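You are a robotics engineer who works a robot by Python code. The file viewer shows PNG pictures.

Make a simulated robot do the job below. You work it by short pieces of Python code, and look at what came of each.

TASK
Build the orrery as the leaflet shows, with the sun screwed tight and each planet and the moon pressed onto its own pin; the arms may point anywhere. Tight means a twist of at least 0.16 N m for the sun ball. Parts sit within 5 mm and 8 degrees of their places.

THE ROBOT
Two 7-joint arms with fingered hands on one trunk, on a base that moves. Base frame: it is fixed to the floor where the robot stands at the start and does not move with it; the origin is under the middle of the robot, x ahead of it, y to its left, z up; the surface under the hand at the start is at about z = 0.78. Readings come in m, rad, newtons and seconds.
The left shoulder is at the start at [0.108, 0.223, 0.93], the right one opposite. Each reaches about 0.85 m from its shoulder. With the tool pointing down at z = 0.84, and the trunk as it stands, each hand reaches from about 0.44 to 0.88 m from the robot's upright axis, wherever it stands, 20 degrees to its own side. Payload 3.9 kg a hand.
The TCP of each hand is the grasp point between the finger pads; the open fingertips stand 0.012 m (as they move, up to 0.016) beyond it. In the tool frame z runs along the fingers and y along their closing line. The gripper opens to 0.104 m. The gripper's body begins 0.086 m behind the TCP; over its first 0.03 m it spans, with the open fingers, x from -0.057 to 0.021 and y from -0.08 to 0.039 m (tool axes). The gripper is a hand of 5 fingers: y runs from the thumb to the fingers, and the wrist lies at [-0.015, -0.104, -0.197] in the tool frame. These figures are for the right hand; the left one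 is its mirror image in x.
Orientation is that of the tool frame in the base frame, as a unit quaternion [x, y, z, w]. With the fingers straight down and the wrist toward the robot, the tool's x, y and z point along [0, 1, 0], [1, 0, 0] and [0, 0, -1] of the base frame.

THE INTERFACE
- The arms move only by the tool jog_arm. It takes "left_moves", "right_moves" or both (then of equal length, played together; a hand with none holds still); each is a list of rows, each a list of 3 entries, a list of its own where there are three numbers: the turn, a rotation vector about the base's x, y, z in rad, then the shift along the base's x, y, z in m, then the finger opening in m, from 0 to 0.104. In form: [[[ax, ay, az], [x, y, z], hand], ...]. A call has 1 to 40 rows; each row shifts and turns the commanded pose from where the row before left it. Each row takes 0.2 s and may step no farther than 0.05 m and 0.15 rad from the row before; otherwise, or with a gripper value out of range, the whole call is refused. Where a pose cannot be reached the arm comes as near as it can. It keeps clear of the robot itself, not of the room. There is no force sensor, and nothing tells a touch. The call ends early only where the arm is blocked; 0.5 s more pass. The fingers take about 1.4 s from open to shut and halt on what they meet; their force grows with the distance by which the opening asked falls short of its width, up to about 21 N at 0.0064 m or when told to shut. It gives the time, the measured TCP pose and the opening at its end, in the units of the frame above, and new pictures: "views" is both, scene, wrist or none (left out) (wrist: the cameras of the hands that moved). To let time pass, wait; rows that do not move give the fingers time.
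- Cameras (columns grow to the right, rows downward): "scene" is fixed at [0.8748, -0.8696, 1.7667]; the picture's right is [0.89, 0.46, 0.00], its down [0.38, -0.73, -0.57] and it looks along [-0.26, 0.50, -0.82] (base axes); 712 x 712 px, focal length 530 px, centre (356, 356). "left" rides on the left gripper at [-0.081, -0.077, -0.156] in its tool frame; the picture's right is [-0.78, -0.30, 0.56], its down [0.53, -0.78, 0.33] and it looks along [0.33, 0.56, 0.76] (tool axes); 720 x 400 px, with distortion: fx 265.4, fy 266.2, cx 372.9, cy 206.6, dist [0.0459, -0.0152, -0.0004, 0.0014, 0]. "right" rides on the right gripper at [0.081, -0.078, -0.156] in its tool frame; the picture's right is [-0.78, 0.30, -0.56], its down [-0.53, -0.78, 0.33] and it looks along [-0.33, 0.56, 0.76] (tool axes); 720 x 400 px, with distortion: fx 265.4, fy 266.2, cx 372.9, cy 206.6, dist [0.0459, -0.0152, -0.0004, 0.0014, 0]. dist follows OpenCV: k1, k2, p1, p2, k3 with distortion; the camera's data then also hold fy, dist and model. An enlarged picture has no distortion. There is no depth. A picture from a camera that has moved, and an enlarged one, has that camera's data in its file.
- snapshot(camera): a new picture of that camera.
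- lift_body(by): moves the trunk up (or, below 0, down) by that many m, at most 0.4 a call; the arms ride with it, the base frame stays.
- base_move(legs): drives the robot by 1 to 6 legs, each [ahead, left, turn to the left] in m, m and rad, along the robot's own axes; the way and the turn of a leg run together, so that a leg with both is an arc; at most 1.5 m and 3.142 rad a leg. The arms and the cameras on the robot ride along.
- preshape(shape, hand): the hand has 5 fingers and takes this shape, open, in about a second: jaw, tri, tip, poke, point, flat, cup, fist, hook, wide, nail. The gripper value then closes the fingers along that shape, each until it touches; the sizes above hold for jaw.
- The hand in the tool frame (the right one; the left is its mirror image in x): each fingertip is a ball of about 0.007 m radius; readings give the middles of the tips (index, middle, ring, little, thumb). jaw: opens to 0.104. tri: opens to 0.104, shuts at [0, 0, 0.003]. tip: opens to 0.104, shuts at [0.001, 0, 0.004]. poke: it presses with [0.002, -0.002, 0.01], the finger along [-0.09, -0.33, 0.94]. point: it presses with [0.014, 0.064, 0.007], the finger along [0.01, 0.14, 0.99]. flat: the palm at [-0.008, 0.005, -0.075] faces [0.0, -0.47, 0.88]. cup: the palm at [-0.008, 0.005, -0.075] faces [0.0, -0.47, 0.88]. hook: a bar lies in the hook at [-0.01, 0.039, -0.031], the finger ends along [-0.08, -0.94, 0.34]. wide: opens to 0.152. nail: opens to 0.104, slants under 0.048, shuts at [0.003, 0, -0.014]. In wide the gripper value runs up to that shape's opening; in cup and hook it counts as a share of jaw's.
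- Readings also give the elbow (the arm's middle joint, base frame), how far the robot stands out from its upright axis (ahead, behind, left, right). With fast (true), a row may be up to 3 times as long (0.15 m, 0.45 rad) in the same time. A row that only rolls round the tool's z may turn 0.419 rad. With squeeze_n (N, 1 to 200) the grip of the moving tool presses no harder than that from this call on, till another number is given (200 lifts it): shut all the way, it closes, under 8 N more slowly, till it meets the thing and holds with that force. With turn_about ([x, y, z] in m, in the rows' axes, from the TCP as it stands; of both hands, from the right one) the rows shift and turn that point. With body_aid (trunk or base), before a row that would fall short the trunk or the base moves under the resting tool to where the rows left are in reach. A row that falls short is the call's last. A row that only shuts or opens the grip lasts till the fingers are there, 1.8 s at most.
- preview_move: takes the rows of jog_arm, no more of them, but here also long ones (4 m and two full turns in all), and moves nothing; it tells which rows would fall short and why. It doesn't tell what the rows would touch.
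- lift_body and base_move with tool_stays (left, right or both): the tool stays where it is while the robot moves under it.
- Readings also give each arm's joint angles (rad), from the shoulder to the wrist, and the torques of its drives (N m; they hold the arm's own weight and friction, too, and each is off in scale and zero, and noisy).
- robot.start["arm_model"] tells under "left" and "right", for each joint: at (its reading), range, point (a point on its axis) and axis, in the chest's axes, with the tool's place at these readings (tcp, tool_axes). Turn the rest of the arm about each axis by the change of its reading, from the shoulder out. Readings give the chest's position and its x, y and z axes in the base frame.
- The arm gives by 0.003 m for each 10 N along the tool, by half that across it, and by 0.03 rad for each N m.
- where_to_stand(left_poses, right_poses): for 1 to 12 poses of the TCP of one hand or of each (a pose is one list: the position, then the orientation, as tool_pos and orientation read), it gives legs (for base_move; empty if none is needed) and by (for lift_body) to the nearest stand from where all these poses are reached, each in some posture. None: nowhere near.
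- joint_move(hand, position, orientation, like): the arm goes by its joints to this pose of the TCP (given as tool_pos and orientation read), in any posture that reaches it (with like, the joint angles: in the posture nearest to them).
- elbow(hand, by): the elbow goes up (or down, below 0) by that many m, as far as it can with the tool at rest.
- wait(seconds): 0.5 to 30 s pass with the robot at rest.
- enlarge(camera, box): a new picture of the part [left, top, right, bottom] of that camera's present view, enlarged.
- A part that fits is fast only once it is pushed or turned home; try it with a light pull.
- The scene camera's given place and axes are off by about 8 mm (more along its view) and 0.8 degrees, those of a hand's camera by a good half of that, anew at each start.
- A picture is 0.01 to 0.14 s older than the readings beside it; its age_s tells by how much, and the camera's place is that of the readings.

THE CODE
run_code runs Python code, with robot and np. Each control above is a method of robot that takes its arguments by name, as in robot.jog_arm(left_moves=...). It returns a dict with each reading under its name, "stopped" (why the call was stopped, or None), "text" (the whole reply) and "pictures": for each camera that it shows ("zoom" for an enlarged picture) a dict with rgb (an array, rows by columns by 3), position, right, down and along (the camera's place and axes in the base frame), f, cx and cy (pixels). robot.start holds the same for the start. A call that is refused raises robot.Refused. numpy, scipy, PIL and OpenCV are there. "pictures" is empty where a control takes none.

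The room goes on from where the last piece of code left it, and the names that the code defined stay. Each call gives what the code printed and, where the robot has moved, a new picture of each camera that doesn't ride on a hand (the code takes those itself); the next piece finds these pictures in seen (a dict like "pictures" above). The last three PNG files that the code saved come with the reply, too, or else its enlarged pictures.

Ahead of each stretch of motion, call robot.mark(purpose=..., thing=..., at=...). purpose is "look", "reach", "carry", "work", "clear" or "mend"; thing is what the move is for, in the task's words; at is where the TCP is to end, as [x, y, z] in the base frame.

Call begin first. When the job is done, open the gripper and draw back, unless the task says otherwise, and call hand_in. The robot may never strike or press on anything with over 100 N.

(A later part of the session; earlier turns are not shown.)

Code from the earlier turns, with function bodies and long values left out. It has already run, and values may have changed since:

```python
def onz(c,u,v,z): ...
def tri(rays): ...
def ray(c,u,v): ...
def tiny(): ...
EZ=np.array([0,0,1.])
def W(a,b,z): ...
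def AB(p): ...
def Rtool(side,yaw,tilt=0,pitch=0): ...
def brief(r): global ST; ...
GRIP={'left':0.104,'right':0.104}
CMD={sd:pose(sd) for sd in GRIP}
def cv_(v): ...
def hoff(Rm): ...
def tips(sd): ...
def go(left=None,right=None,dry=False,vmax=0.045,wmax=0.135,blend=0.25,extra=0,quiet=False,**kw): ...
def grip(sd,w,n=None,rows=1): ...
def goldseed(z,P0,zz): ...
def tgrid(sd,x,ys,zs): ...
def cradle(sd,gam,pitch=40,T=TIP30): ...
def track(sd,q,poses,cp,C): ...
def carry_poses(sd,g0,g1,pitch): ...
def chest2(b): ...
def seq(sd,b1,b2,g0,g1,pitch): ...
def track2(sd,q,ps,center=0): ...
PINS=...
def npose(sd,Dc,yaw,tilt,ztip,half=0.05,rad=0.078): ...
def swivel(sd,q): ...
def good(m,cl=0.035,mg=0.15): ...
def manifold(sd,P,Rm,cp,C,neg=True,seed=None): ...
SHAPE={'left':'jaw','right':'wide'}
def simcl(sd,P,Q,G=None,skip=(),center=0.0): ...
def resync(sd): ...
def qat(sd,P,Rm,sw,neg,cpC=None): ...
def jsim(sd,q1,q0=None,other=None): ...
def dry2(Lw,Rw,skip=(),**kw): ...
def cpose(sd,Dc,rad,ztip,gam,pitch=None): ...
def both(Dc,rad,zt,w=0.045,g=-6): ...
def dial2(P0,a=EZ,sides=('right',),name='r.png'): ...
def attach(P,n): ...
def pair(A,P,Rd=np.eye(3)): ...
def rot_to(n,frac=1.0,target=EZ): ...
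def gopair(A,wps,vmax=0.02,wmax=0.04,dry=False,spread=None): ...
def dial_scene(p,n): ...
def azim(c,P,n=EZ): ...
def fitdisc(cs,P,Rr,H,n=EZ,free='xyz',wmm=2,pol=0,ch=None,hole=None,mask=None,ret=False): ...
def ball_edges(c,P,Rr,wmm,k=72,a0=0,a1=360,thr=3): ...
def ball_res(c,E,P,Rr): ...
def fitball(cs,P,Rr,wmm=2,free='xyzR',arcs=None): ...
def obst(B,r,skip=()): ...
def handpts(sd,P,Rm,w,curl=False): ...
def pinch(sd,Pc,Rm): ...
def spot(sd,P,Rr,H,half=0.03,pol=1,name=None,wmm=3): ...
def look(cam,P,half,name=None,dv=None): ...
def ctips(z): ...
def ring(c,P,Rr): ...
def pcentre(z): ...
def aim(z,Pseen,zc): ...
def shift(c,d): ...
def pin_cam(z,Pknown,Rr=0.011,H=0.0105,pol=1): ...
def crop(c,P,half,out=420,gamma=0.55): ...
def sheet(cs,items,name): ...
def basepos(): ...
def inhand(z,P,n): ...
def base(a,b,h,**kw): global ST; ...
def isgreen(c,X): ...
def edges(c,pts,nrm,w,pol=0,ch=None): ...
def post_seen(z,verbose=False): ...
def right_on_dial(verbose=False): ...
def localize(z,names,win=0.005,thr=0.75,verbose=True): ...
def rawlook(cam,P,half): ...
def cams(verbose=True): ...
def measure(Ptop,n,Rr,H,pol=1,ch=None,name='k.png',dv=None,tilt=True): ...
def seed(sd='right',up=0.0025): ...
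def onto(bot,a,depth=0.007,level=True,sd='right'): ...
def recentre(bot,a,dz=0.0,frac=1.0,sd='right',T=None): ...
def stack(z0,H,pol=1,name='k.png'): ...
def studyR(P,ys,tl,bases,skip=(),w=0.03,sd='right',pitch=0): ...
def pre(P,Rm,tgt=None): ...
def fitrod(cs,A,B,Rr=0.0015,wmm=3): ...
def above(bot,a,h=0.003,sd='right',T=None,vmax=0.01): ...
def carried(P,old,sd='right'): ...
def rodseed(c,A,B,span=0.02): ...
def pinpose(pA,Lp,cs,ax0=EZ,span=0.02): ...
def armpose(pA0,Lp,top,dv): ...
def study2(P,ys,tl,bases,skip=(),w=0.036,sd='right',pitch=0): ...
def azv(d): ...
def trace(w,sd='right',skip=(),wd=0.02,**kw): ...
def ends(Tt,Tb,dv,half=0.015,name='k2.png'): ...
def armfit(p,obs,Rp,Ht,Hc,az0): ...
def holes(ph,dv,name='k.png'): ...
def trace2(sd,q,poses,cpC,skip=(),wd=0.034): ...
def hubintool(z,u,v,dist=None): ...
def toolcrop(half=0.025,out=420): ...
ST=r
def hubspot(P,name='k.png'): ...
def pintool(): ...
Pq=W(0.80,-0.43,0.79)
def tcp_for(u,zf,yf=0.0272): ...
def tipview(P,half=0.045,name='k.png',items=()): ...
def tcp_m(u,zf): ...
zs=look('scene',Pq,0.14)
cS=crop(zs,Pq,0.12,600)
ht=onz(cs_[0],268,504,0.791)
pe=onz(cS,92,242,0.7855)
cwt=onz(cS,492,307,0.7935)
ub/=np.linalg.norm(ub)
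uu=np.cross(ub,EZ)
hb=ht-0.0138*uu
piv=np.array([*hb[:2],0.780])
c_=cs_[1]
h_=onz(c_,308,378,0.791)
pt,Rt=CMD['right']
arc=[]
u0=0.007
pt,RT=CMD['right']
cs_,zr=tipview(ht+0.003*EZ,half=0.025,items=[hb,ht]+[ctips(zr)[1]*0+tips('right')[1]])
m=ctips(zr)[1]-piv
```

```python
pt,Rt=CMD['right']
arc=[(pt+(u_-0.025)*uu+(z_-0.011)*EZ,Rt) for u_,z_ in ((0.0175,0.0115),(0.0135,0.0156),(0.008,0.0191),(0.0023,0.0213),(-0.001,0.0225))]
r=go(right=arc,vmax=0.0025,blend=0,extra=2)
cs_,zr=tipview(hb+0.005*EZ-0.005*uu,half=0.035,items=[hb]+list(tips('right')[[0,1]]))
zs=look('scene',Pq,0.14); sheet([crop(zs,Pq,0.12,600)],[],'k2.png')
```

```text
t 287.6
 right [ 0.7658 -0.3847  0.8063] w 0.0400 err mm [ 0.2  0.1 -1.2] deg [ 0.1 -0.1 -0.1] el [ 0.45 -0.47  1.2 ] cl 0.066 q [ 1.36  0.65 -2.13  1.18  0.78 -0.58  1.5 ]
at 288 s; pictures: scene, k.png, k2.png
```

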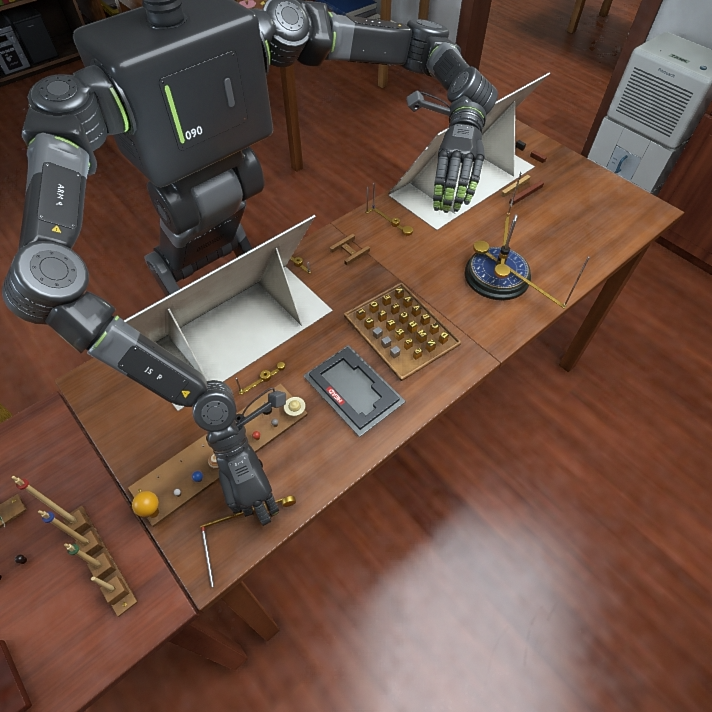

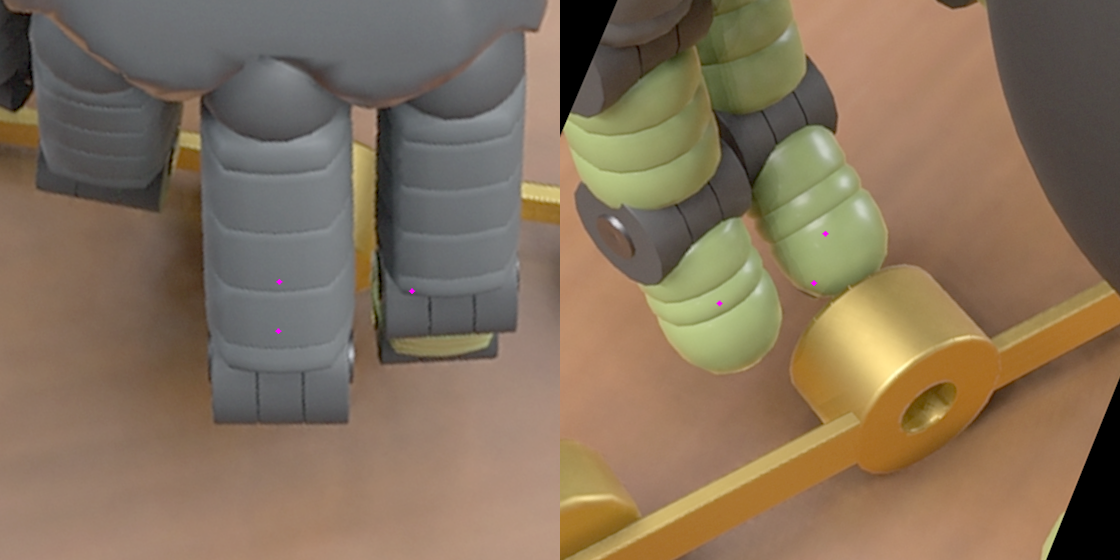

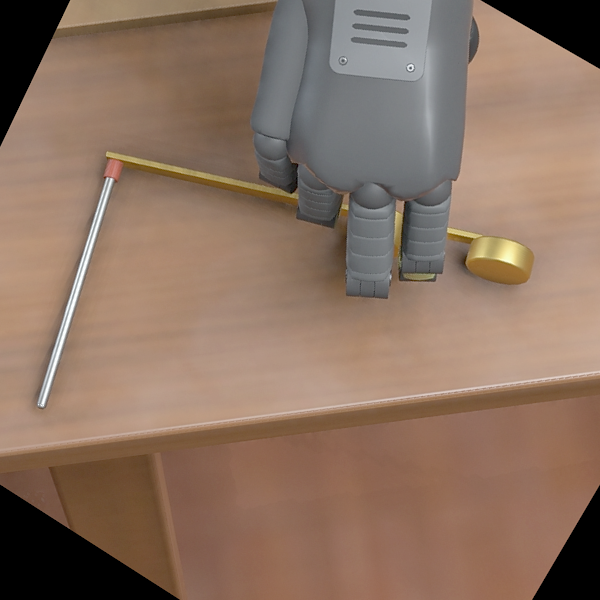

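```python
cS=crop(zs,Pq,0.12,600)
pe=onz(cS,115,159,0.7852); ptip=onz(cS,42,405,0.7845); up_=(ptip-pe); up_[2]=0; up_/=np.linalg.norm(up_); azp=np.degrees(np.arctan2(*AB(up_)[[1,0]]))
print(AB(pe),AB(ptip),azp,np.linalg.norm(ptip-pe))
PINS.pop('marspin',None)
bp=tuple(basepos()[:2].round(3))+(0,)
for L in (0.045,0.06):
    G=pe+L*up_; G[2]=0.780-0.004
    for tl in (0,10,20):
        print(L,tl,end=' '); study2(G,[azp-90,azp-70],tl,[bp],w=0.02)
        print(L,tl,end=' '); study2(G,[azp-90,azp-70],tl,[(0.185,-0.115,0)],w=0.02)
```

```text
[ 0.7267 -0.4953  0.7852] [ 0.8265 -0.5373  0.7845] -22.841522767924715 0.10828661429019304
0.045 0 (np.float64(0.175), np.float64(-0.062), 0) | y-112 h44 - | y-92 h44 -
0.045 0 (0.185, -0.115, 0) | y-112 h44 - | y-92 h44 -
0.045 10 (np.float64(0.175), np.float64(-0.062), 0) | y-112 h35 - | y-92 h29Bsun cl45 sw45 [[4, 45], [169, 169]]
0.045 10 (0.185, -0.115, 0) | y-112 h35 - | y-92 h29Bsun cl76 sw44 [[-14, 44], [172, 176]]
0.045 20 (np.float64(0.175), np.float64(-0.062), 0) | y-112 h28 - | y-92 h16Bsun cl56 sw44 [[2, 44]]
0.045 20 (0.185, -0.115, 0) | y-112 h28Bsun cl54 sw46 [[5, 45], [165, 169]] | y-92 h16Bsun cl78 sw44 [[-25, 44]]
0.06 0 (np.float64(0.175), np.float64(-0.062), 0) | y-112 h55 - | y-92 h56 -
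0.06 0 (0.185, -0.115, 0) | y-112 h55 - | y-92 h56 -
0.06 10 (np.float64(0.175), np.float64(-0.062), 0) | y-112 h44 - | y-92 h41 -
0.06 10 (0.185, -0.115, 0) | y-112 h44 - | y-92 h41Bsun cl58 sw45 [[-6, 45], [170, 178]]
0.06 20 (np.float64(0.175), np.float64(-0.062), 0) | y-112 h35 - | y-92 h27Bsun cl51 sw46 [[9, 45], [166, 166]]
0.06 20 (0.185, -0.115, 0) | y-112 h35Bsun cl24 sw46 [[17, 46], [162, 162]] | y-92 h27Bsun cl76 sw45 [[-17, 45], [169, 169]]
at 288 s; pictures: none, as the robot has not moved
```

```python
for L in (0.05,):
    G=pe+L*up_; G[2]=0.780-0.004
    for tl in (0,10,20):
        print('tilt',tl); study2(G,[azp-90,azp-80],tl,[(0.175,-0.1,10),(0.175,-0.1,20),(0.175,-0.1,30)],w=0.02)
    for tl in (0,-15):
        print('other way, tilt',tl); study2(G,[azp+90],tl,[(0.175,-0.1,20),(0.175,-0.1,35)],w=0.02)
```

```text
tilt 0
(0.175, -0.1, 10) | y-112 h48 - | y-102 h47 -
(0.175, -0.1, 20) | y-112 h48Bsun cl87 sw42 [[-176, -156], [-42, 42], [170, 178]] | y-102 h47Bsun cl102 sw40 [[-176, -172], [-32, 39], [175, 179]]
(0.175, -0.1, 30) | y-112 h48Bsun cl118 sw34 [[-179, -171], [-44, 33]] | y-102 h47Bsun cl124 sw30 [[-42, 29]]
tilt 10
(0.175, -0.1, 10) | y-112 h37Bsun cl66 sw46 [[-177, -169], [-18, 45], [166, 178]] | y-102 h33Bsun cl86 sw44 [[-16, 43], [170, 178]]
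(0.175, -0.1, 20) | y-112 h37Bsun cl106 sw37 [[-179, -179], [-29, 37], [172, 176]] | y-102 h33Bsun cl114 sw36 [[-33, 36], [176, 176]]
(0.175, -0.1, 30) | y-112 h37Bsun cl126 sw29 [[-41, 29]] | y-102 h33Bsun cl130 sw26 [[-44, 25]]
tilt 20
(0.175, -0.1, 10) | y-112 h30Bsun cl84 sw42 [[-12, 42], [166, 174]] | y-102 h23Bsun cl97 sw41 [[-24, 41], [169, 169]]
(0.175, -0.1, 20) | y-112 h30Bsun cl78 sw8 [[-29, 8], [171, 171]] | y-102 h23Bsun cl97 sw15 [[-38, 15]]
(0.175, -0.1, 30) | y-112 h30Bsun cl71 sw-12 [[-41, -12]] | y-102 h23Bsun cl92 sw-4 [[-49, -4]]
other way, tilt 0
(0.175, -0.1, 20) | y67 h29 -
(0.175, -0.1, 35) | y67 h29dgree cl73 sw-26 [[-176, -172], [-105, -25], [125, 179]]
other way, tilt -15
(0.175, -0.1, 20) | y67 h17dgree cl102 sw-6 [[-86, -6], [141, 163]]
(0.175, -0.1, 35) | y67 h17dgree cl105 sw-32 [[-100, -31], [130, 152]]
at 288 s; pictures: none, as the robot has not moved
```

```python
G=pe+0.058*up_; G[2]=0.785
robot.mark(purpose='mend',thing='Mars arm',at=[float(x) for x in G])
pt,Rt=CMD['right']
w=[(pt+0.03*EZ+0.003*uu,Rt),(W(0.77,-0.45,0.89),Rtool('right',-60,8))]
trace(w,wd=0.04)
r=go(right=w)
r=robot.preshape(shape='nail',hand='right'); ST=r; SHAPE['right']='tip'; GRIP['right']=r['right_width']; print(r['right_width'],r['right_fingertips'])
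base(0.175,-0.1,18,tool_stays='right'); brief(ST); print(ST['right_fingertips'])
tiny()
```

```text
[ 0.768 -0.385  0.835] True [ 1.43  0.68 -2.14  1.23  0.85 -0.61  1.45] [ 0.45 -0.48  1.22] 0.084@12 0.077 Bjupiter
[ 0.77  -0.389  0.852] True [ 1.46  0.7  -2.12  1.27  0.84 -0.7   1.54] [ 0.44 -0.48  1.22] 0.091@13 0.084 Bjupiter
[ 0.771 -0.396  0.865] True [ 1.47  0.71 -2.09  1.29  0.84 -0.79  1.64] [ 0.44 -0.48  1.23] 0.097@13 0.091 Bjupiter
[ 0.773 -0.404  0.875] True [ 1.48  0.71 -2.07  1.29  0.85 -0.87  1.73] [ 0.44 -0.49  1.23] 0.102@13 0.097 Bjupiter
[ 0.773 -0.415  0.883] True [ 1.48  0.72 -2.06  1.29  0.87 -0.94  1.81] [ 0.44 -0.49  1.23] 0.106@13 0.103 Bjupiter
[ 0.773 -0.429  0.888] True [ 1.48  0.72 -2.04  1.27  0.89 -0.99  1.89] [ 0.44 -0.49  1.23] 0.109@12 0.107 Bjupiter
[ 0.771 -0.442  0.89 ] True [ 1.48  0.73 -2.03  1.25  0.91 -1.03  1.95] [ 0.44 -0.49  1.23] 0.110@12 0.102 Bsun
[ 0.77 -0.45  0.89] True [ 1.48  0.73 -2.02  1.24  0.92 -1.05  1.98] [ 0.44 -0.49  1.23] 0.111@12 0.096 Bsun
t 290.2
 right [ 0.7697 -0.4487  0.8907] w 0.0400 err mm [-0.3  1.3  0.7] deg [-0.  -0.2  0.2] el [ 0.44 -0.49  1.23] cl 0.110 q [ 1.47  0.74 -2.01  1.25  0.9  -1.06  1.99]
0.0923 [[0.0008, 0.0576, 0.0025], [-0.0087, -0.0026, -0.0445], [-0.0258, -0.0062, -0.0547], [-0.0369, -0.0088, -0.0615], [0.0001, -0.0582, 0.0021]]
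t 294.4 None base [ 0.173  -0.1029] h 18.0 [('left', [0.585, 0.239, 1.145]), ('right', [0.767, -0.453, 0.89])]
t 294.4 stopped None base [ 0.173 -0.103] h 18.0 chest [ 0.148 -0.109  1.266]
 left tcp [0.586  0.2387 1.1452] w 0.0453 elbow [0.14 0.43 1.19] cl 0.140 q [ 0.88  1.17 -0.8   1.86  2.07 -0.59 -0.73]
 right tcp [ 0.767  -0.4529  0.8898] w 0.0968 elbow [ 0.48 -0.55  1.24] cl 0.136 q [ 1.48  1.17 -2.05  1.6   0.78 -1.18  2.21]
[[-0.001, 0.0581, 0.002], [-0.0089, -0.0032, -0.0477], [-0.0258, -0.0062, -0.0547], [-0.0369, -0.0088, -0.0615], [0.0, -0.06, 0.0019]]
at 295 s; pictures: scene, t.png
```

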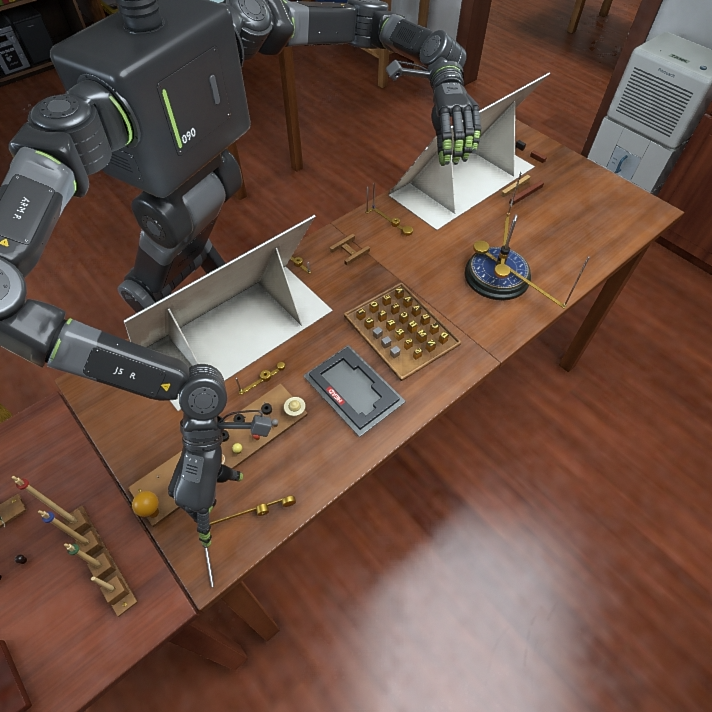

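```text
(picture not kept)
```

```python
RN=Rtool('right',-108,2)
w=[(G+W(-0.002,0.02,0.075),Rtool('right',-90,4),0.04),(G+0.022*EZ,RN,0.016)]
trace(w+[(G-0.008*EZ,RN),(pe+0.015*up_+0.05*EZ,Rtool('right',-108,15))],wd=0.02,vmax=0.03,wmax=0.12)
r=go(right=w,vmax=0.03,wmax=0.12,extra=2)
print(np.array(ST['right_fingertips'])[[0,4]])
cs_,zr=tipview(G+0.015*EZ,half=0.04,items=[G,G+0.02*up_]+list(tips('right')[[0,4]]))
```

```text
[ 0.769 -0.46   0.889] True [ 1.48  1.14 -2.04  1.55  0.83 -1.2   2.23] [ 0.48 -0.54  1.24] 0.140@13 0.107 Bsun
[ 0.772 -0.472  0.884] True [ 1.46  1.1  -2.03  1.46  0.91 -1.25  2.27] [ 0.49 -0.53  1.24] 0.146@13 0.101 Bsun
[ 0.775 -0.483  0.876] True [ 1.43  1.05 -2.02  1.36  0.98 -1.28  2.3 ] [ 0.5  -0.52  1.23] 0.148@12 0.094 Bsun
[ 0.777 -0.493  0.866] True [ 1.4   1.   -2.01  1.24  1.06 -1.31  2.33] [ 0.51 -0.5   1.23] 0.141@6 0.087 Bsun
[ 0.779 -0.502  0.853] True [ 1.35  0.94 -1.99  1.1   1.14 -1.33  2.35] [ 0.52 -0.49  1.21] 0.130@6 0.079 Bsun
[ 0.78  -0.513  0.833] True [ 1.29  0.86 -1.97  0.92  1.23 -1.33  2.35] [ 0.53 -0.47  1.2 ] 0.114@6 0.068 Bsun
[ 0.78  -0.518  0.808] True [ 1.2   0.74 -1.94  0.66  1.32 -1.33  2.31] [ 0.54 -0.44  1.17] 0.089@7 0.057 Bsun
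[ 0.78  -0.518  0.777] True [ 1.11  0.64 -1.92  0.46  1.36 -1.27  2.25] [ 0.54 -0.41  1.14] 0.064@7 0.050 Bsun
[ 0.771 -0.514  0.785] True [ 1.18  0.79 -1.98  0.81  1.25 -1.25  2.53] [ 0.53 -0.45  1.17] 0.087@7 0.038 Bsun
[ 0.753 -0.506  0.81 ] True [ 1.27  0.91 -2.04  1.12  1.13 -1.3   2.75] [ 0.52 -0.48  1.19] 0.115@6 0.030 Bsun
[ 0.741 -0.501  0.835] True [ 1.34  0.99 -2.05  1.3   1.07 -1.36  2.86] [ 0.51 -0.5   1.21] 0.126@12 0.036 Bsun
t 299.0
 right [ 0.7812 -0.5188  0.8075] w 0.0175 err mm [ 1.  -1.   0.5] deg [-0.   0.   0.1] el [ 0.54 -0.44  1.17] cl 0.090 q [ 1.19  0.76 -1.91  0.68  1.3  -1.34  2.32]
[[ 0.0027  0.0137 -0.0141]
 [ 0.0037 -0.0169 -0.0155]]
at 299 s; pictures: scene, k.png
```

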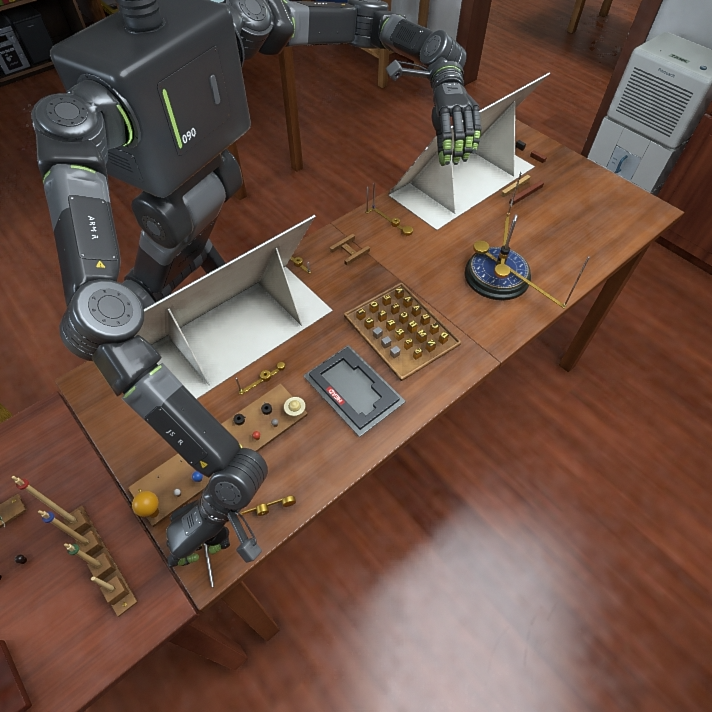

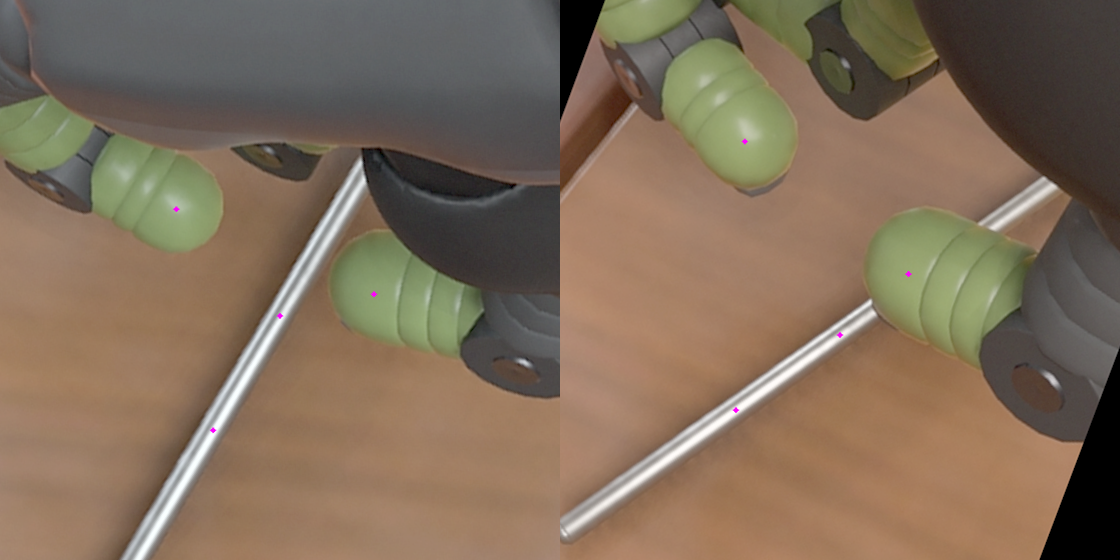

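```python
G=pe+0.053*up_; G[2]=0.785; Tn=np.array([0.0032,-0.001,-0.0148])
tg=np.array([*G[:2],0.7900])-RN@Tn+W(-0.0005,0.0005,0)
r=go(right=[(tg+0.012*EZ,RN),(tg,RN)],vmax=0.009,blend=0)
print(np.array(ST['right_fingertips'])[[0,4]],ST['right_joint torques'])
cs_,zr=tipview(G+0.003*EZ,half=0.028,items=[G,G+0.02*up_]+list(tips('right')[[0,4]]))
print(ctips(zr)[[0,4],2])
```

```text
t 300.3
 right [ 0.7718 -0.5157  0.773 ] w 0.0156 err mm [-0.4 -0.2 -2.1] deg [-0.   0.   0.1] el [ 0.53 -0.43  1.15] cl 0.070 q [ 1.12  0.72 -1.88  0.63  1.28 -1.3   2.34]
[[ 0.002   0.0151 -0.0136]
 [ 0.0027 -0.0158 -0.0145]] [12.82, 5.68, 2.51, -0.65, -0.36, -0.44, 0.02]
[0.7887 0.7895]
at 300 s; pictures: scene, k.png
```

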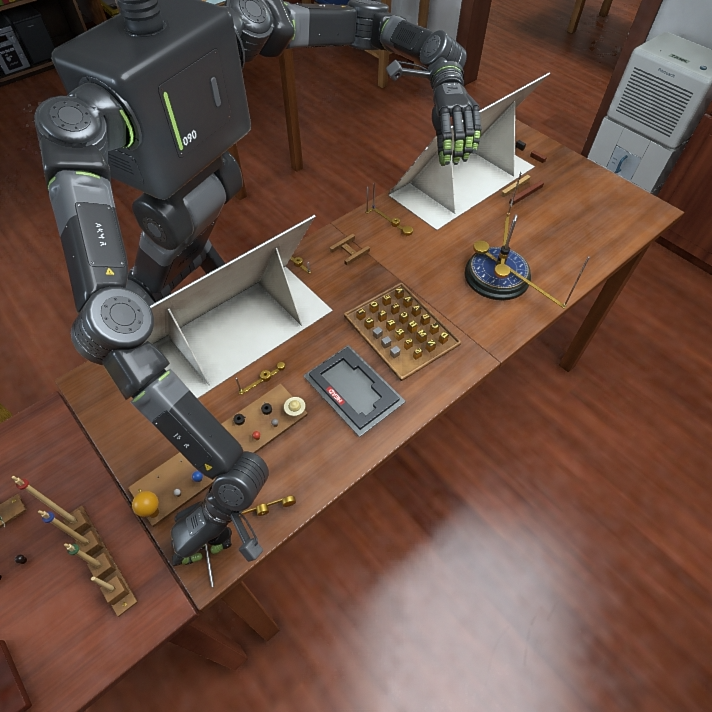

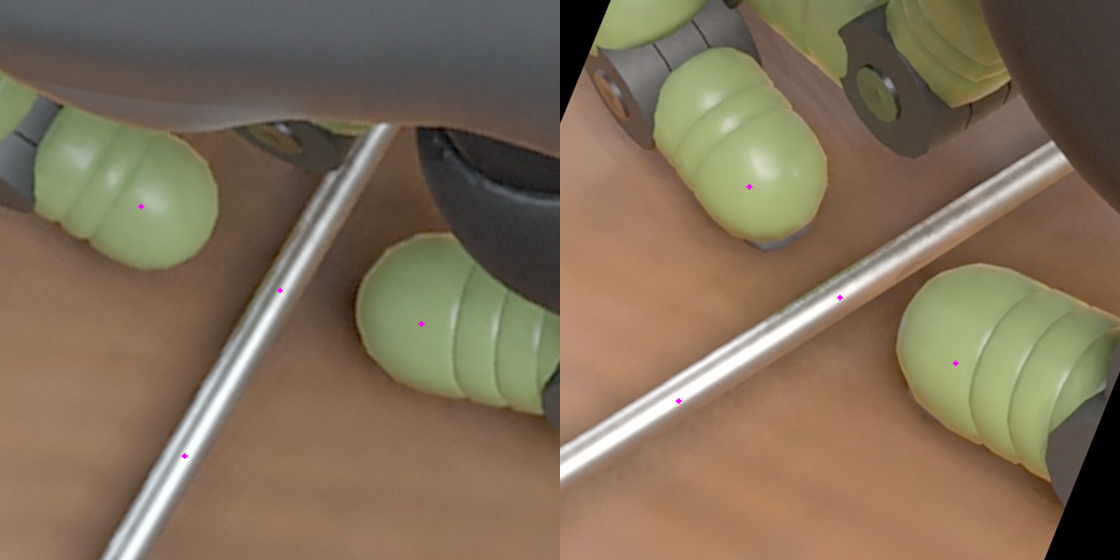

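```python
pt,Rt=CMD['right']
r=go(right=[(pt-0.0018*EZ,Rt)],vmax=0.004,blend=0)
grip('right',0.0,5)
print(np.array(ST['right_fingertips'])[[0,4]])
cs_,zr=tipview(G+0.003*EZ,half=0.028,name='k0.png')
pt,Rt=CMD['right']
r=go(right=[(pt+0.009*EZ-0.0008*up_,Rt)],vmax=0.005,blend=0)
print(np.array(ST['right_fingertips'])[[0,4]])
cs_,zr=tipview(G+0.006*EZ,half=0.06,items=[G,ptip])
```

```text
t 300.8
 right [ 0.7723 -0.5162  0.7721] w 0.0159 err mm [ 0.1 -0.7 -1.2] deg [-0.   0.   0.1] el [ 0.53 -0.43  1.14] cl 0.069 q [ 1.12  0.71 -1.88  0.61  1.28 -1.3   2.33]
t 302.1
 right [ 0.7724 -0.516   0.7724] w 0.0000 err mm [ 0.2 -0.5 -0.9] deg [-0.2 -0.1  0.1] el [ 0.53 -0.43  1.14] cl 0.069 q [ 1.12  0.71 -1.88  0.61  1.28 -1.3   2.33]
[[ 0.004   0.0051 -0.0131]
 [ 0.0028 -0.0094 -0.015 ]]
t 302.9
 right [ 0.7728 -0.5163  0.7818] w 0.0000 err mm [ 1.3 -1.1 -0.5] deg [-0.2 -0.1  0.1] el [ 0.53 -0.44  1.15] cl 0.076 q [ 1.14  0.74 -1.88  0.67  1.27 -1.32  2.35]
[[ 0.0042  0.0041 -0.0128]
 [ 0.0028 -0.0094 -0.015 ]]
at 303 s; pictures: scene, k0.png, k.png
```

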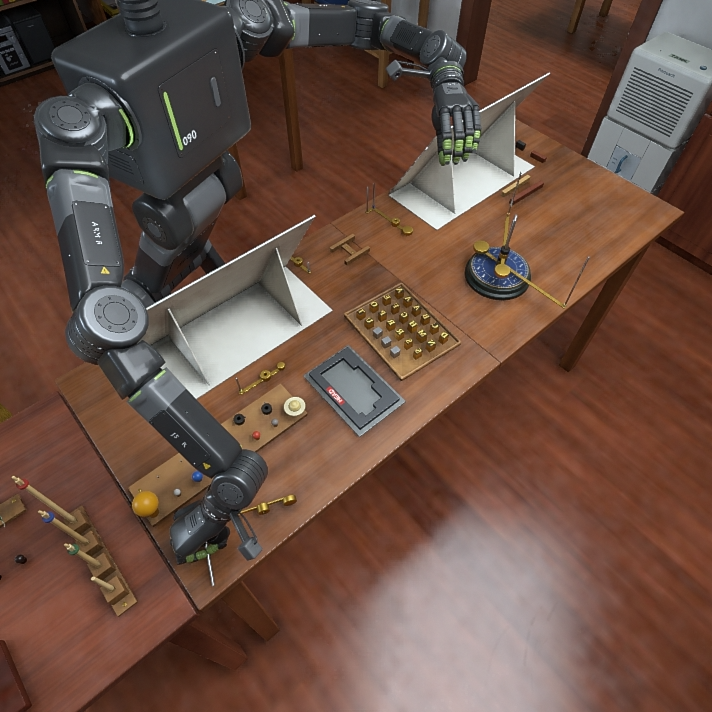

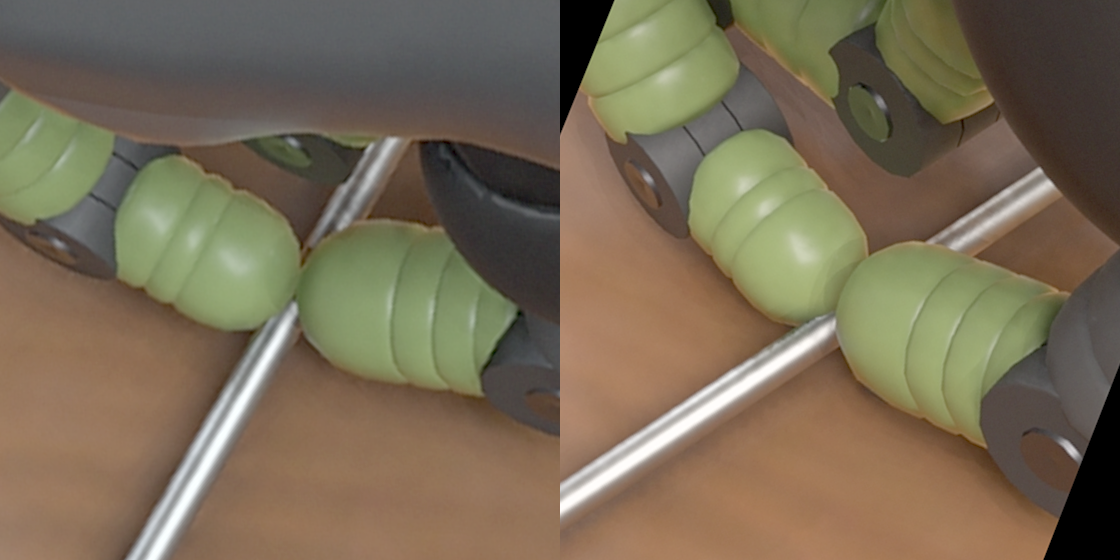

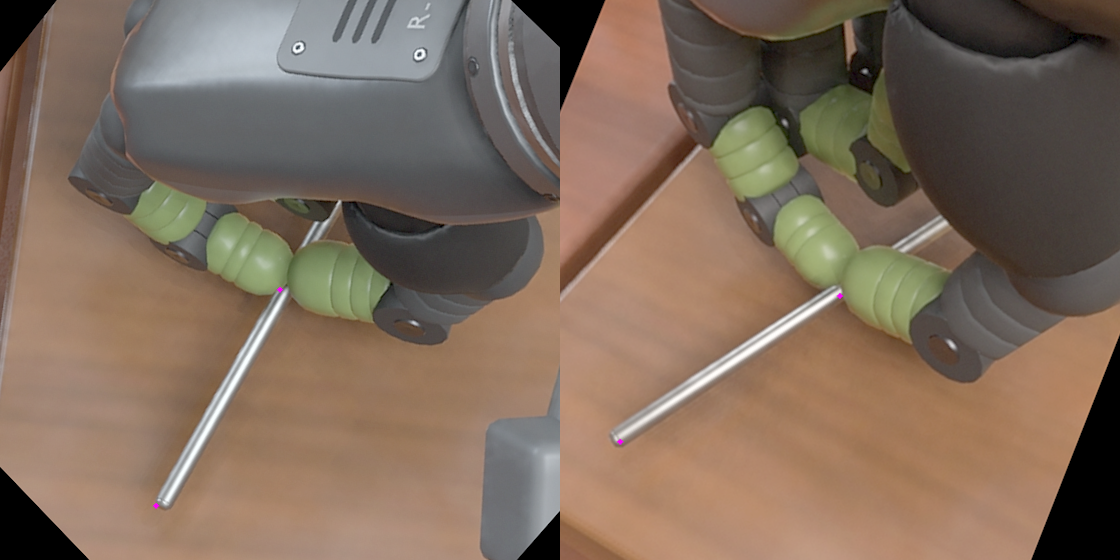

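```python
pt,Rt=CMD['right']; hx,hy=hoff(Rt)
grip('right',0.015)
tg=pt-0.0132*EZ+0.0008*up_-0.0012*hy
r=go(right=[(tg+0.005*EZ,Rt),(tg,Rt)],vmax=0.005,blend=0)
print(np.array(ST['right_fingertips'])[[0,4]],ST['right_joint torques'])
cs_,zr=tipview(G+0.003*EZ,half=0.028,name='k0.png',items=[G]); print(ctips(zr)[[0,4],2])
```

```text
t 304.4
 right [ 0.7728 -0.5165  0.7817] w 0.0149 err mm [ 1.3 -1.3 -0.6] deg [-0.2 -0.1  0.1] el [ 0.53 -0.44  1.15] cl 0.075 q [ 1.14  0.74 -1.88  0.67  1.27 -1.32  2.35]
t 305.8
 right [ 0.7749 -0.516   0.7726] w 0.0157 err mm [ 2.3 -1.6  3.5] deg [-0.3 -0.2  0.1] el [ 0.53 -0.43  1.14] cl 0.065 q [ 1.11  0.7  -1.87  0.59  1.28 -1.3   2.32]
[[ 0.0033  0.0149 -0.0138]
 [ 0.0021 -0.0149 -0.0144]] [10.15, 3.77, 1.91, 0.92, 0.47, -0.41, -0.03]
[0.7854 0.7858]
at 306 s; pictures: scene, k0.png
```

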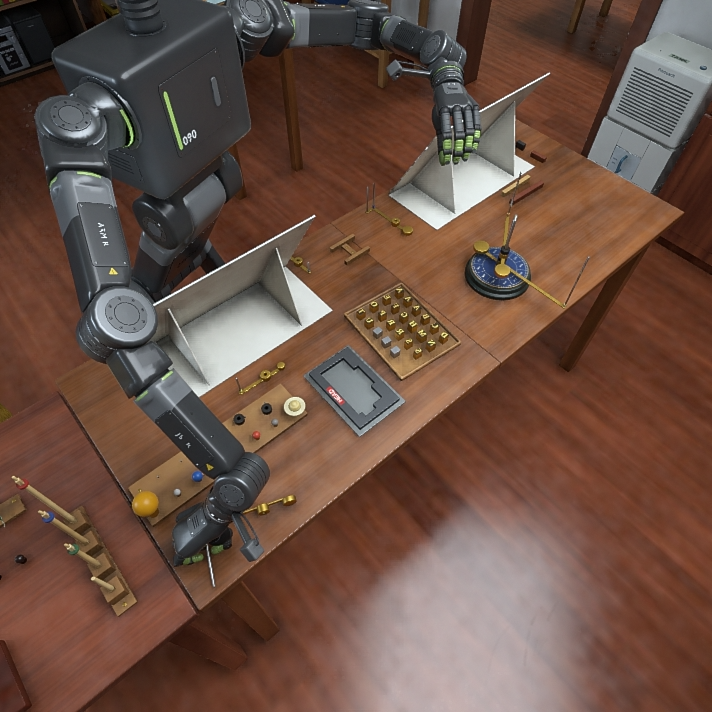

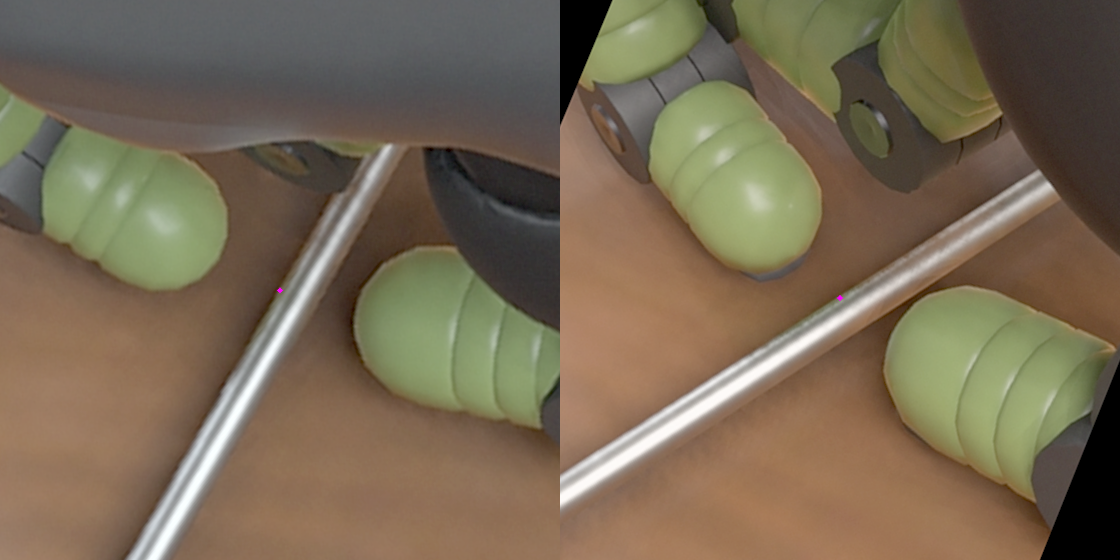

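```python
grip('right',0.0,5)
print(np.array(ST['right_fingertips'])[[0,4]])
cs_,zr=tipview(G+0.003*EZ,half=0.028,name='k0.png',items=[G])
pt,Rt=CMD['right']
r=go(right=[(pt+0.013*EZ-0.0008*up_,Rt)],vmax=0.007,blend=0)
print(np.array(ST['right_fingertips'])[[0,4]])
cs_,zr=tipview(G+0.006*EZ,half=0.06,items=[G,ptip])
```

```text
t 306.5
 right [ 0.7744 -0.5157  0.7727] w 0.0076 err mm [ 1.8 -1.3  3.6] deg [-0.3 -0.2  0.1] el [ 0.53 -0.43  1.14] cl 0.065 q [ 1.11  0.71 -1.87  0.6   1.28 -1.3   2.33]
[[ 0.0043  0.0081 -0.0136]
 [ 0.0028 -0.0096 -0.0152]]
t 307.4
 right [ 0.772  -0.514   0.7834] w 0.0002 err mm [0.1 0.  1.3] deg [-0.1 -0.1  0.2] el [ 0.53 -0.44  1.15] cl 0.073 q [ 1.14  0.74 -1.87  0.67  1.26 -1.32  2.35]
[[ 0.0045  0.0052 -0.0146]
 [ 0.0032 -0.0085 -0.0159]]
at 307 s; pictures: scene, k0.png, k.png
```

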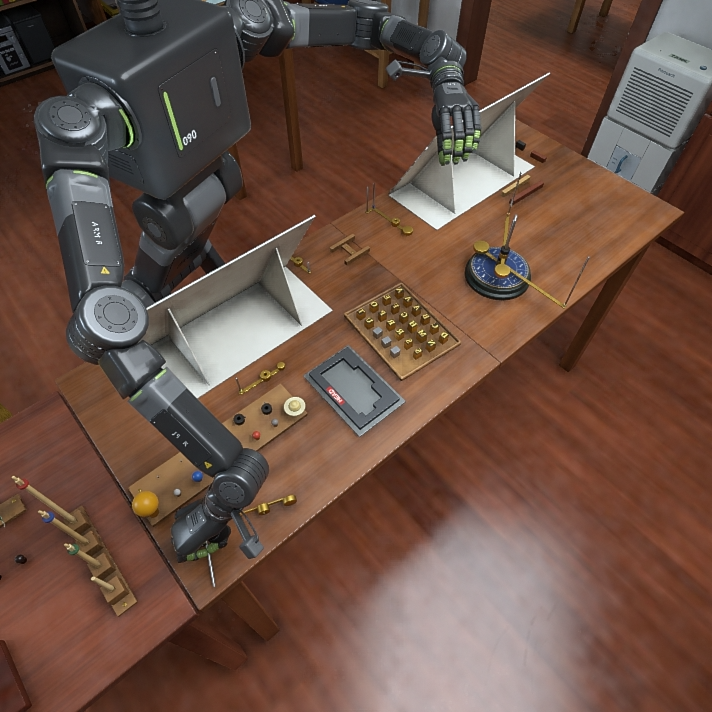

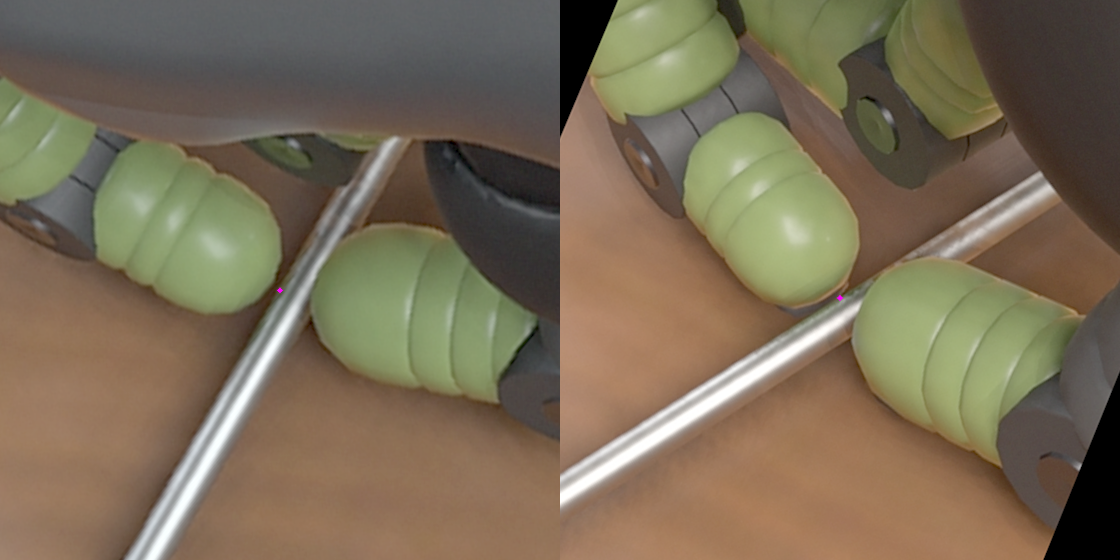

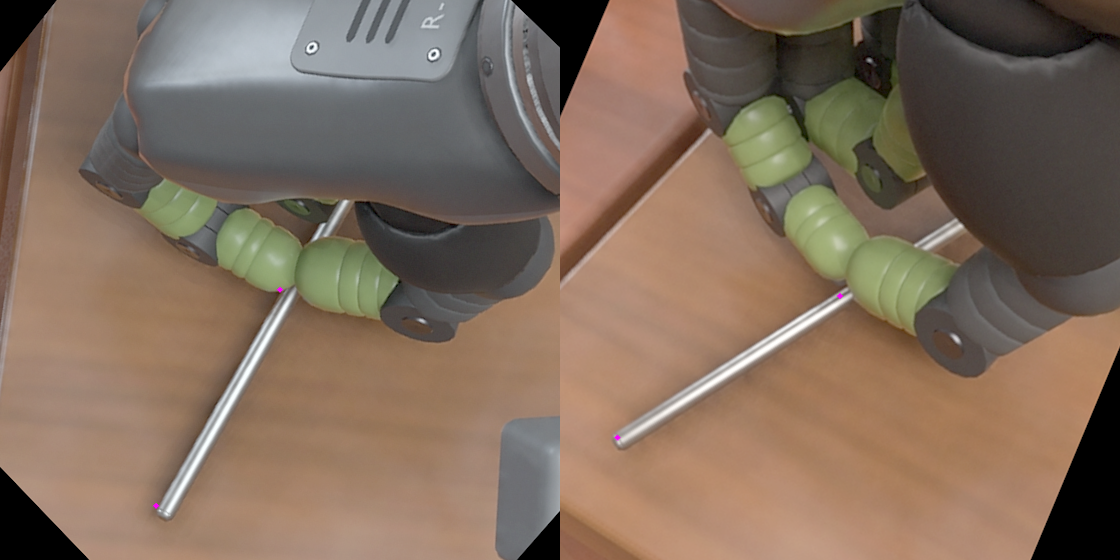

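```python
Pq=W(0.77,-0.42,0.79); zs=look('scene',W(0.78,-0.38,0.79),0.05); cS=crop(zs,W(0.78,-0.38,0.79),0.05,600); sheet([cS],[],'k.png')
bp=(0.173,-0.103,18)
def studyT(Ptip,toff,ys,tl,pitch,b):
    cp,C=chest2(b); s=''
    for y in ys:
        Rm=Rtool('right',y,tl,pitch); Pg=Ptip-Rm@toff; d,k=obst(*handpts('right',Pg,Rm,0.03,True))
        m=[x for x in manifold('right',Pg,Rm,cp,C,True,np.array(ST['right_joint angles'])) if x[2]>0.12]
        s+=' | y%d h%.0f%s %s'%(y,d*1000,k[:5],good(m,0.03,0.12))
    print(tl,pitch,s)
for pt_ in (0,-8,-15):
    studyT(W(0.78,-0.372,0.803),np.array([0.014,0.063,0.0]),[-60,-45,-22,0,20],0,pt_,bp)
print(swivel('right',np.array(ST['right_joint angles'])))
```

```text
0 0  | y-60 h51Bvenu [[-10, 36]] | y-45 h41Bmars [[-12, 32]] | y-22 h27Bvenu [[-14, 25]] | y0 h22Bjupi [[-37, 21]] | y20 h29Bjupi [[-66, 19]]
0 -8  | y-60 h44Bvenu [[-3, 38]] | y-45 h35Bmars [[-4, 36]] | y-22 h20Bvenu [[0, 26]] | y0 h13Bjupi [[-31, 20]] | y20 h21Bjupi [[-69, 19]]
0 -15  | y-60 h39Bmars [[3, 41]] | y-45 h27Bmars [[2, 37]] | y-22 h13Bvenu [[11, 27]] | y0 h3Bjupi [[-25, 20]] | y20 h10Bjupi [[-72, 18]]
13.758181162497413
at 307 s; pictures: k.png
```

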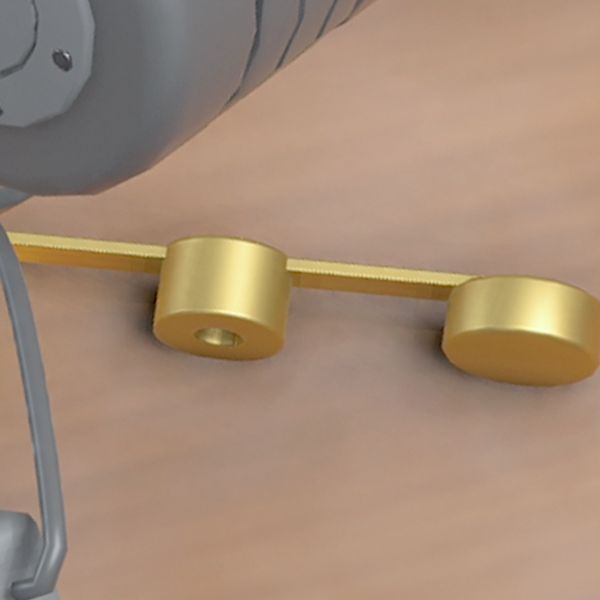

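```python
E=onz(cS,368,272,0.7957); ht=onz(cS,219,335,0.791); cwt=onz(cS,521,357,0.7935)
e1=onz(cS,20,240,0.7935); e2=onz(cS,440,277,0.7962); ub=e2-e1; ub[2]=0; ub/=np.linalg.norm(ub); uu=np.cross(ub,EZ); print(AB(E),AB(ht),np.degrees(np.arctan2(*AB(uu)[[1,0]])),(ht-E)@uu,(cwt-E)@uu)
RP=Rtool('right',-45,0,-4); Tp=np.array([0.014,0.063,0.0])
robot.mark(purpose='mend',thing='Mars arm',at=[float(x) for x in E+0.007*EZ-RP@Tp])
pt,Rt=CMD['right']
w=[(pt+0.045*EZ+W(-0.003,0.005,0),Rt),(W(0.765,-0.45,0.87),Rtool('right',-85,0)),(E+0.075*EZ-RP@Tp,RP)]
dry2(None,w)
r=go(right=w)
r=robot.preshape(shape='point',hand='right'); ST=r; GRIP['right']=0.104; print(r['right_width'],r['right_fingertips'])
r=go(right=[(E+0.04*EZ-RP@Tp,RP),(E+0.016*EZ-RP@Tp,RP)],vmax=0.02)
print(ST['right_width'],ST['right_fingertips'])
cs_,zr=tipview(E+0.008*EZ,half=0.035,items=[E]+list(tips('right')[[0]]))
```

```text
[ 0.7805 -0.3683  0.7957] [ 0.7828 -0.3947  0.791 ] -22.09955685583082 0.012039097651025324 0.011390997195393765
right 10 ok True armcl 0.094 hand 0.053 Bsun@0 margin 0.51 end q [ 1.43  0.94 -2.06  1.75  0.7  -1.38  2.25] sw 16
hand to hand 0.423
t 309.8
 right [ 0.7256 -0.3349  0.8673] w 0.0001 err mm [-0.6 -1.1  1. ] deg [-0.2 -0.1  0.1] el [ 0.52 -0.49  1.23] cl 0.110 q [ 1.44  0.94 -2.08  1.76  0.7  -1.38  2.26]
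0.0001 [[0.0141, 0.0659, -0.0023], [-0.0101, -0.0075, -0.0548], [-0.0249, -0.0096, -0.0571], [-0.0383, -0.0115, -0.0607], [0.0182, 0.0335, -0.0261]]
t 312.6
 right [ 0.7262 -0.334   0.807 ] w 0.0001 err mm [ 0.  -0.2 -0.3] deg [-0.  -0.2 -0.2] el [ 0.53 -0.47  1.2 ] cl 0.091 q [ 1.32  0.85 -2.1   1.61  0.64 -1.29  2.33]
0.0001 [[0.0141, 0.0625, 0.001], [-0.0098, -0.0069, -0.057], [-0.0253, -0.0102, -0.0638], [-0.0372, -0.0092, -0.066], [0.0167, 0.0303, -0.0271]]
at 313 s; pictures: scene, k.png
```

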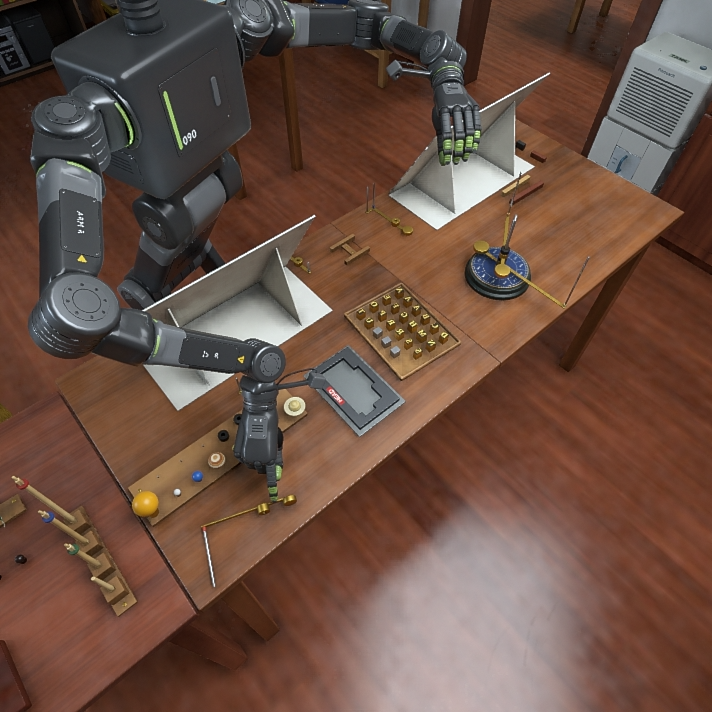

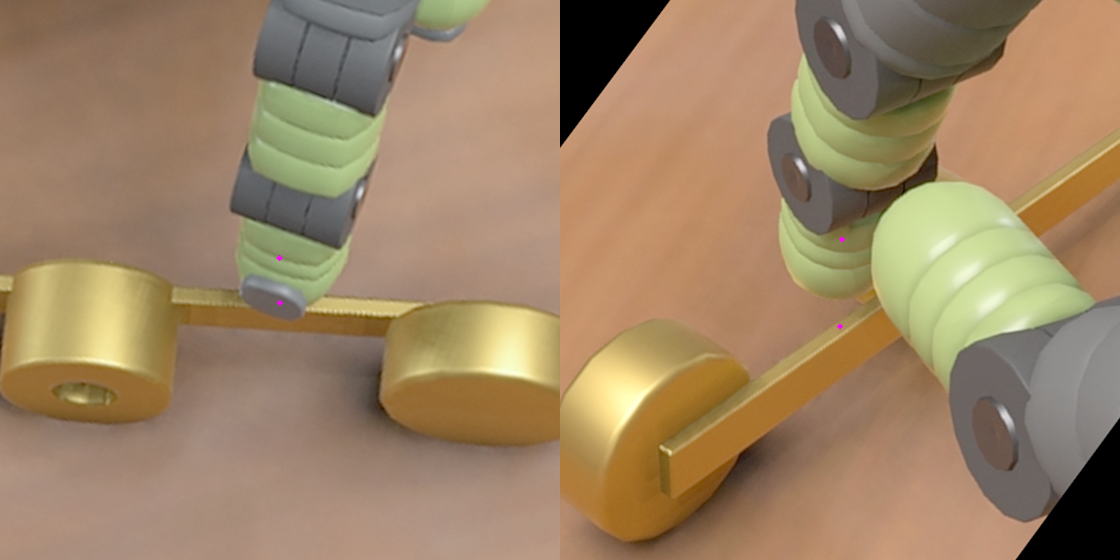

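```python
F_,e=tri([ray(cs_[0],292,257),ray(cs_[1],278,240)]); d=F_-E; print('tip-E u %.4f side %.4f z %.4f'%(d@uu,d@ub,d[2]),np.array(e)*1000)
pt,Rt=CMD['right']
c0=pt-(d@uu-0.0008)*uu-(d@ub)*ub*0.8-(d[2]-0.007)*EZ
r=go(right=[(c0+0.003*EZ,Rt),(c0-0.003*EZ,Rt)],vmax=0.004,blend=0); print(ST['right_joint torques'],ST['right_fingertips'][0])
cs_,zr=tipview(E+0.004*EZ,half=0.03,items=[E],name='k0.png')
arc=[(c0+u_*uu+z_*EZ,Rt) for u_,z_ in ((-0.0055,-0.003),(-0.0095,-0.0042),(-0.013,-0.0055),(-0.0155,-0.0065))]
r=go(right=arc,vmax=0.002,blend=0,extra=1); print(ST['right_joint torques'],ST['right_fingertips'][0])
cs_,zr=tipview(E-0.008*uu,half=0.04,items=[E])
```

```text
tip-E u -0.0005 side 0.0013 z 0.0154 [0.341 0.341]
t 314.4
 right [ 0.728  -0.3352  0.796 ] w 0.0001 err mm [1.  0.  0.2] deg [-0.1 -0.4  0.1] el [ 0.54 -0.46  1.19] cl 0.087 q [ 1.29  0.84 -2.1   1.58  0.62 -1.27  2.34]
[10.08, 2.17, 4.45, 0.97, -0.18, -0.37, 0.07] [0.0142, 0.0637, -0.0003]
t 316.6
 right [ 0.7127 -0.3296  0.7915] w 0.0001 err mm [ 0.1 -0.2 -0.8] deg [-0.  -0.1  0. ] el [ 0.54 -0.46  1.19] cl 0.080 q [ 1.3   0.83 -2.14  1.63  0.62 -1.29  2.4 ]
[11.27, 1.51, 5.23, 1.06, -0.46, -0.62, 0.1] [0.014, 0.062, 0.0002]
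at 317 s; pictures: scene, k0.png, k.png
```

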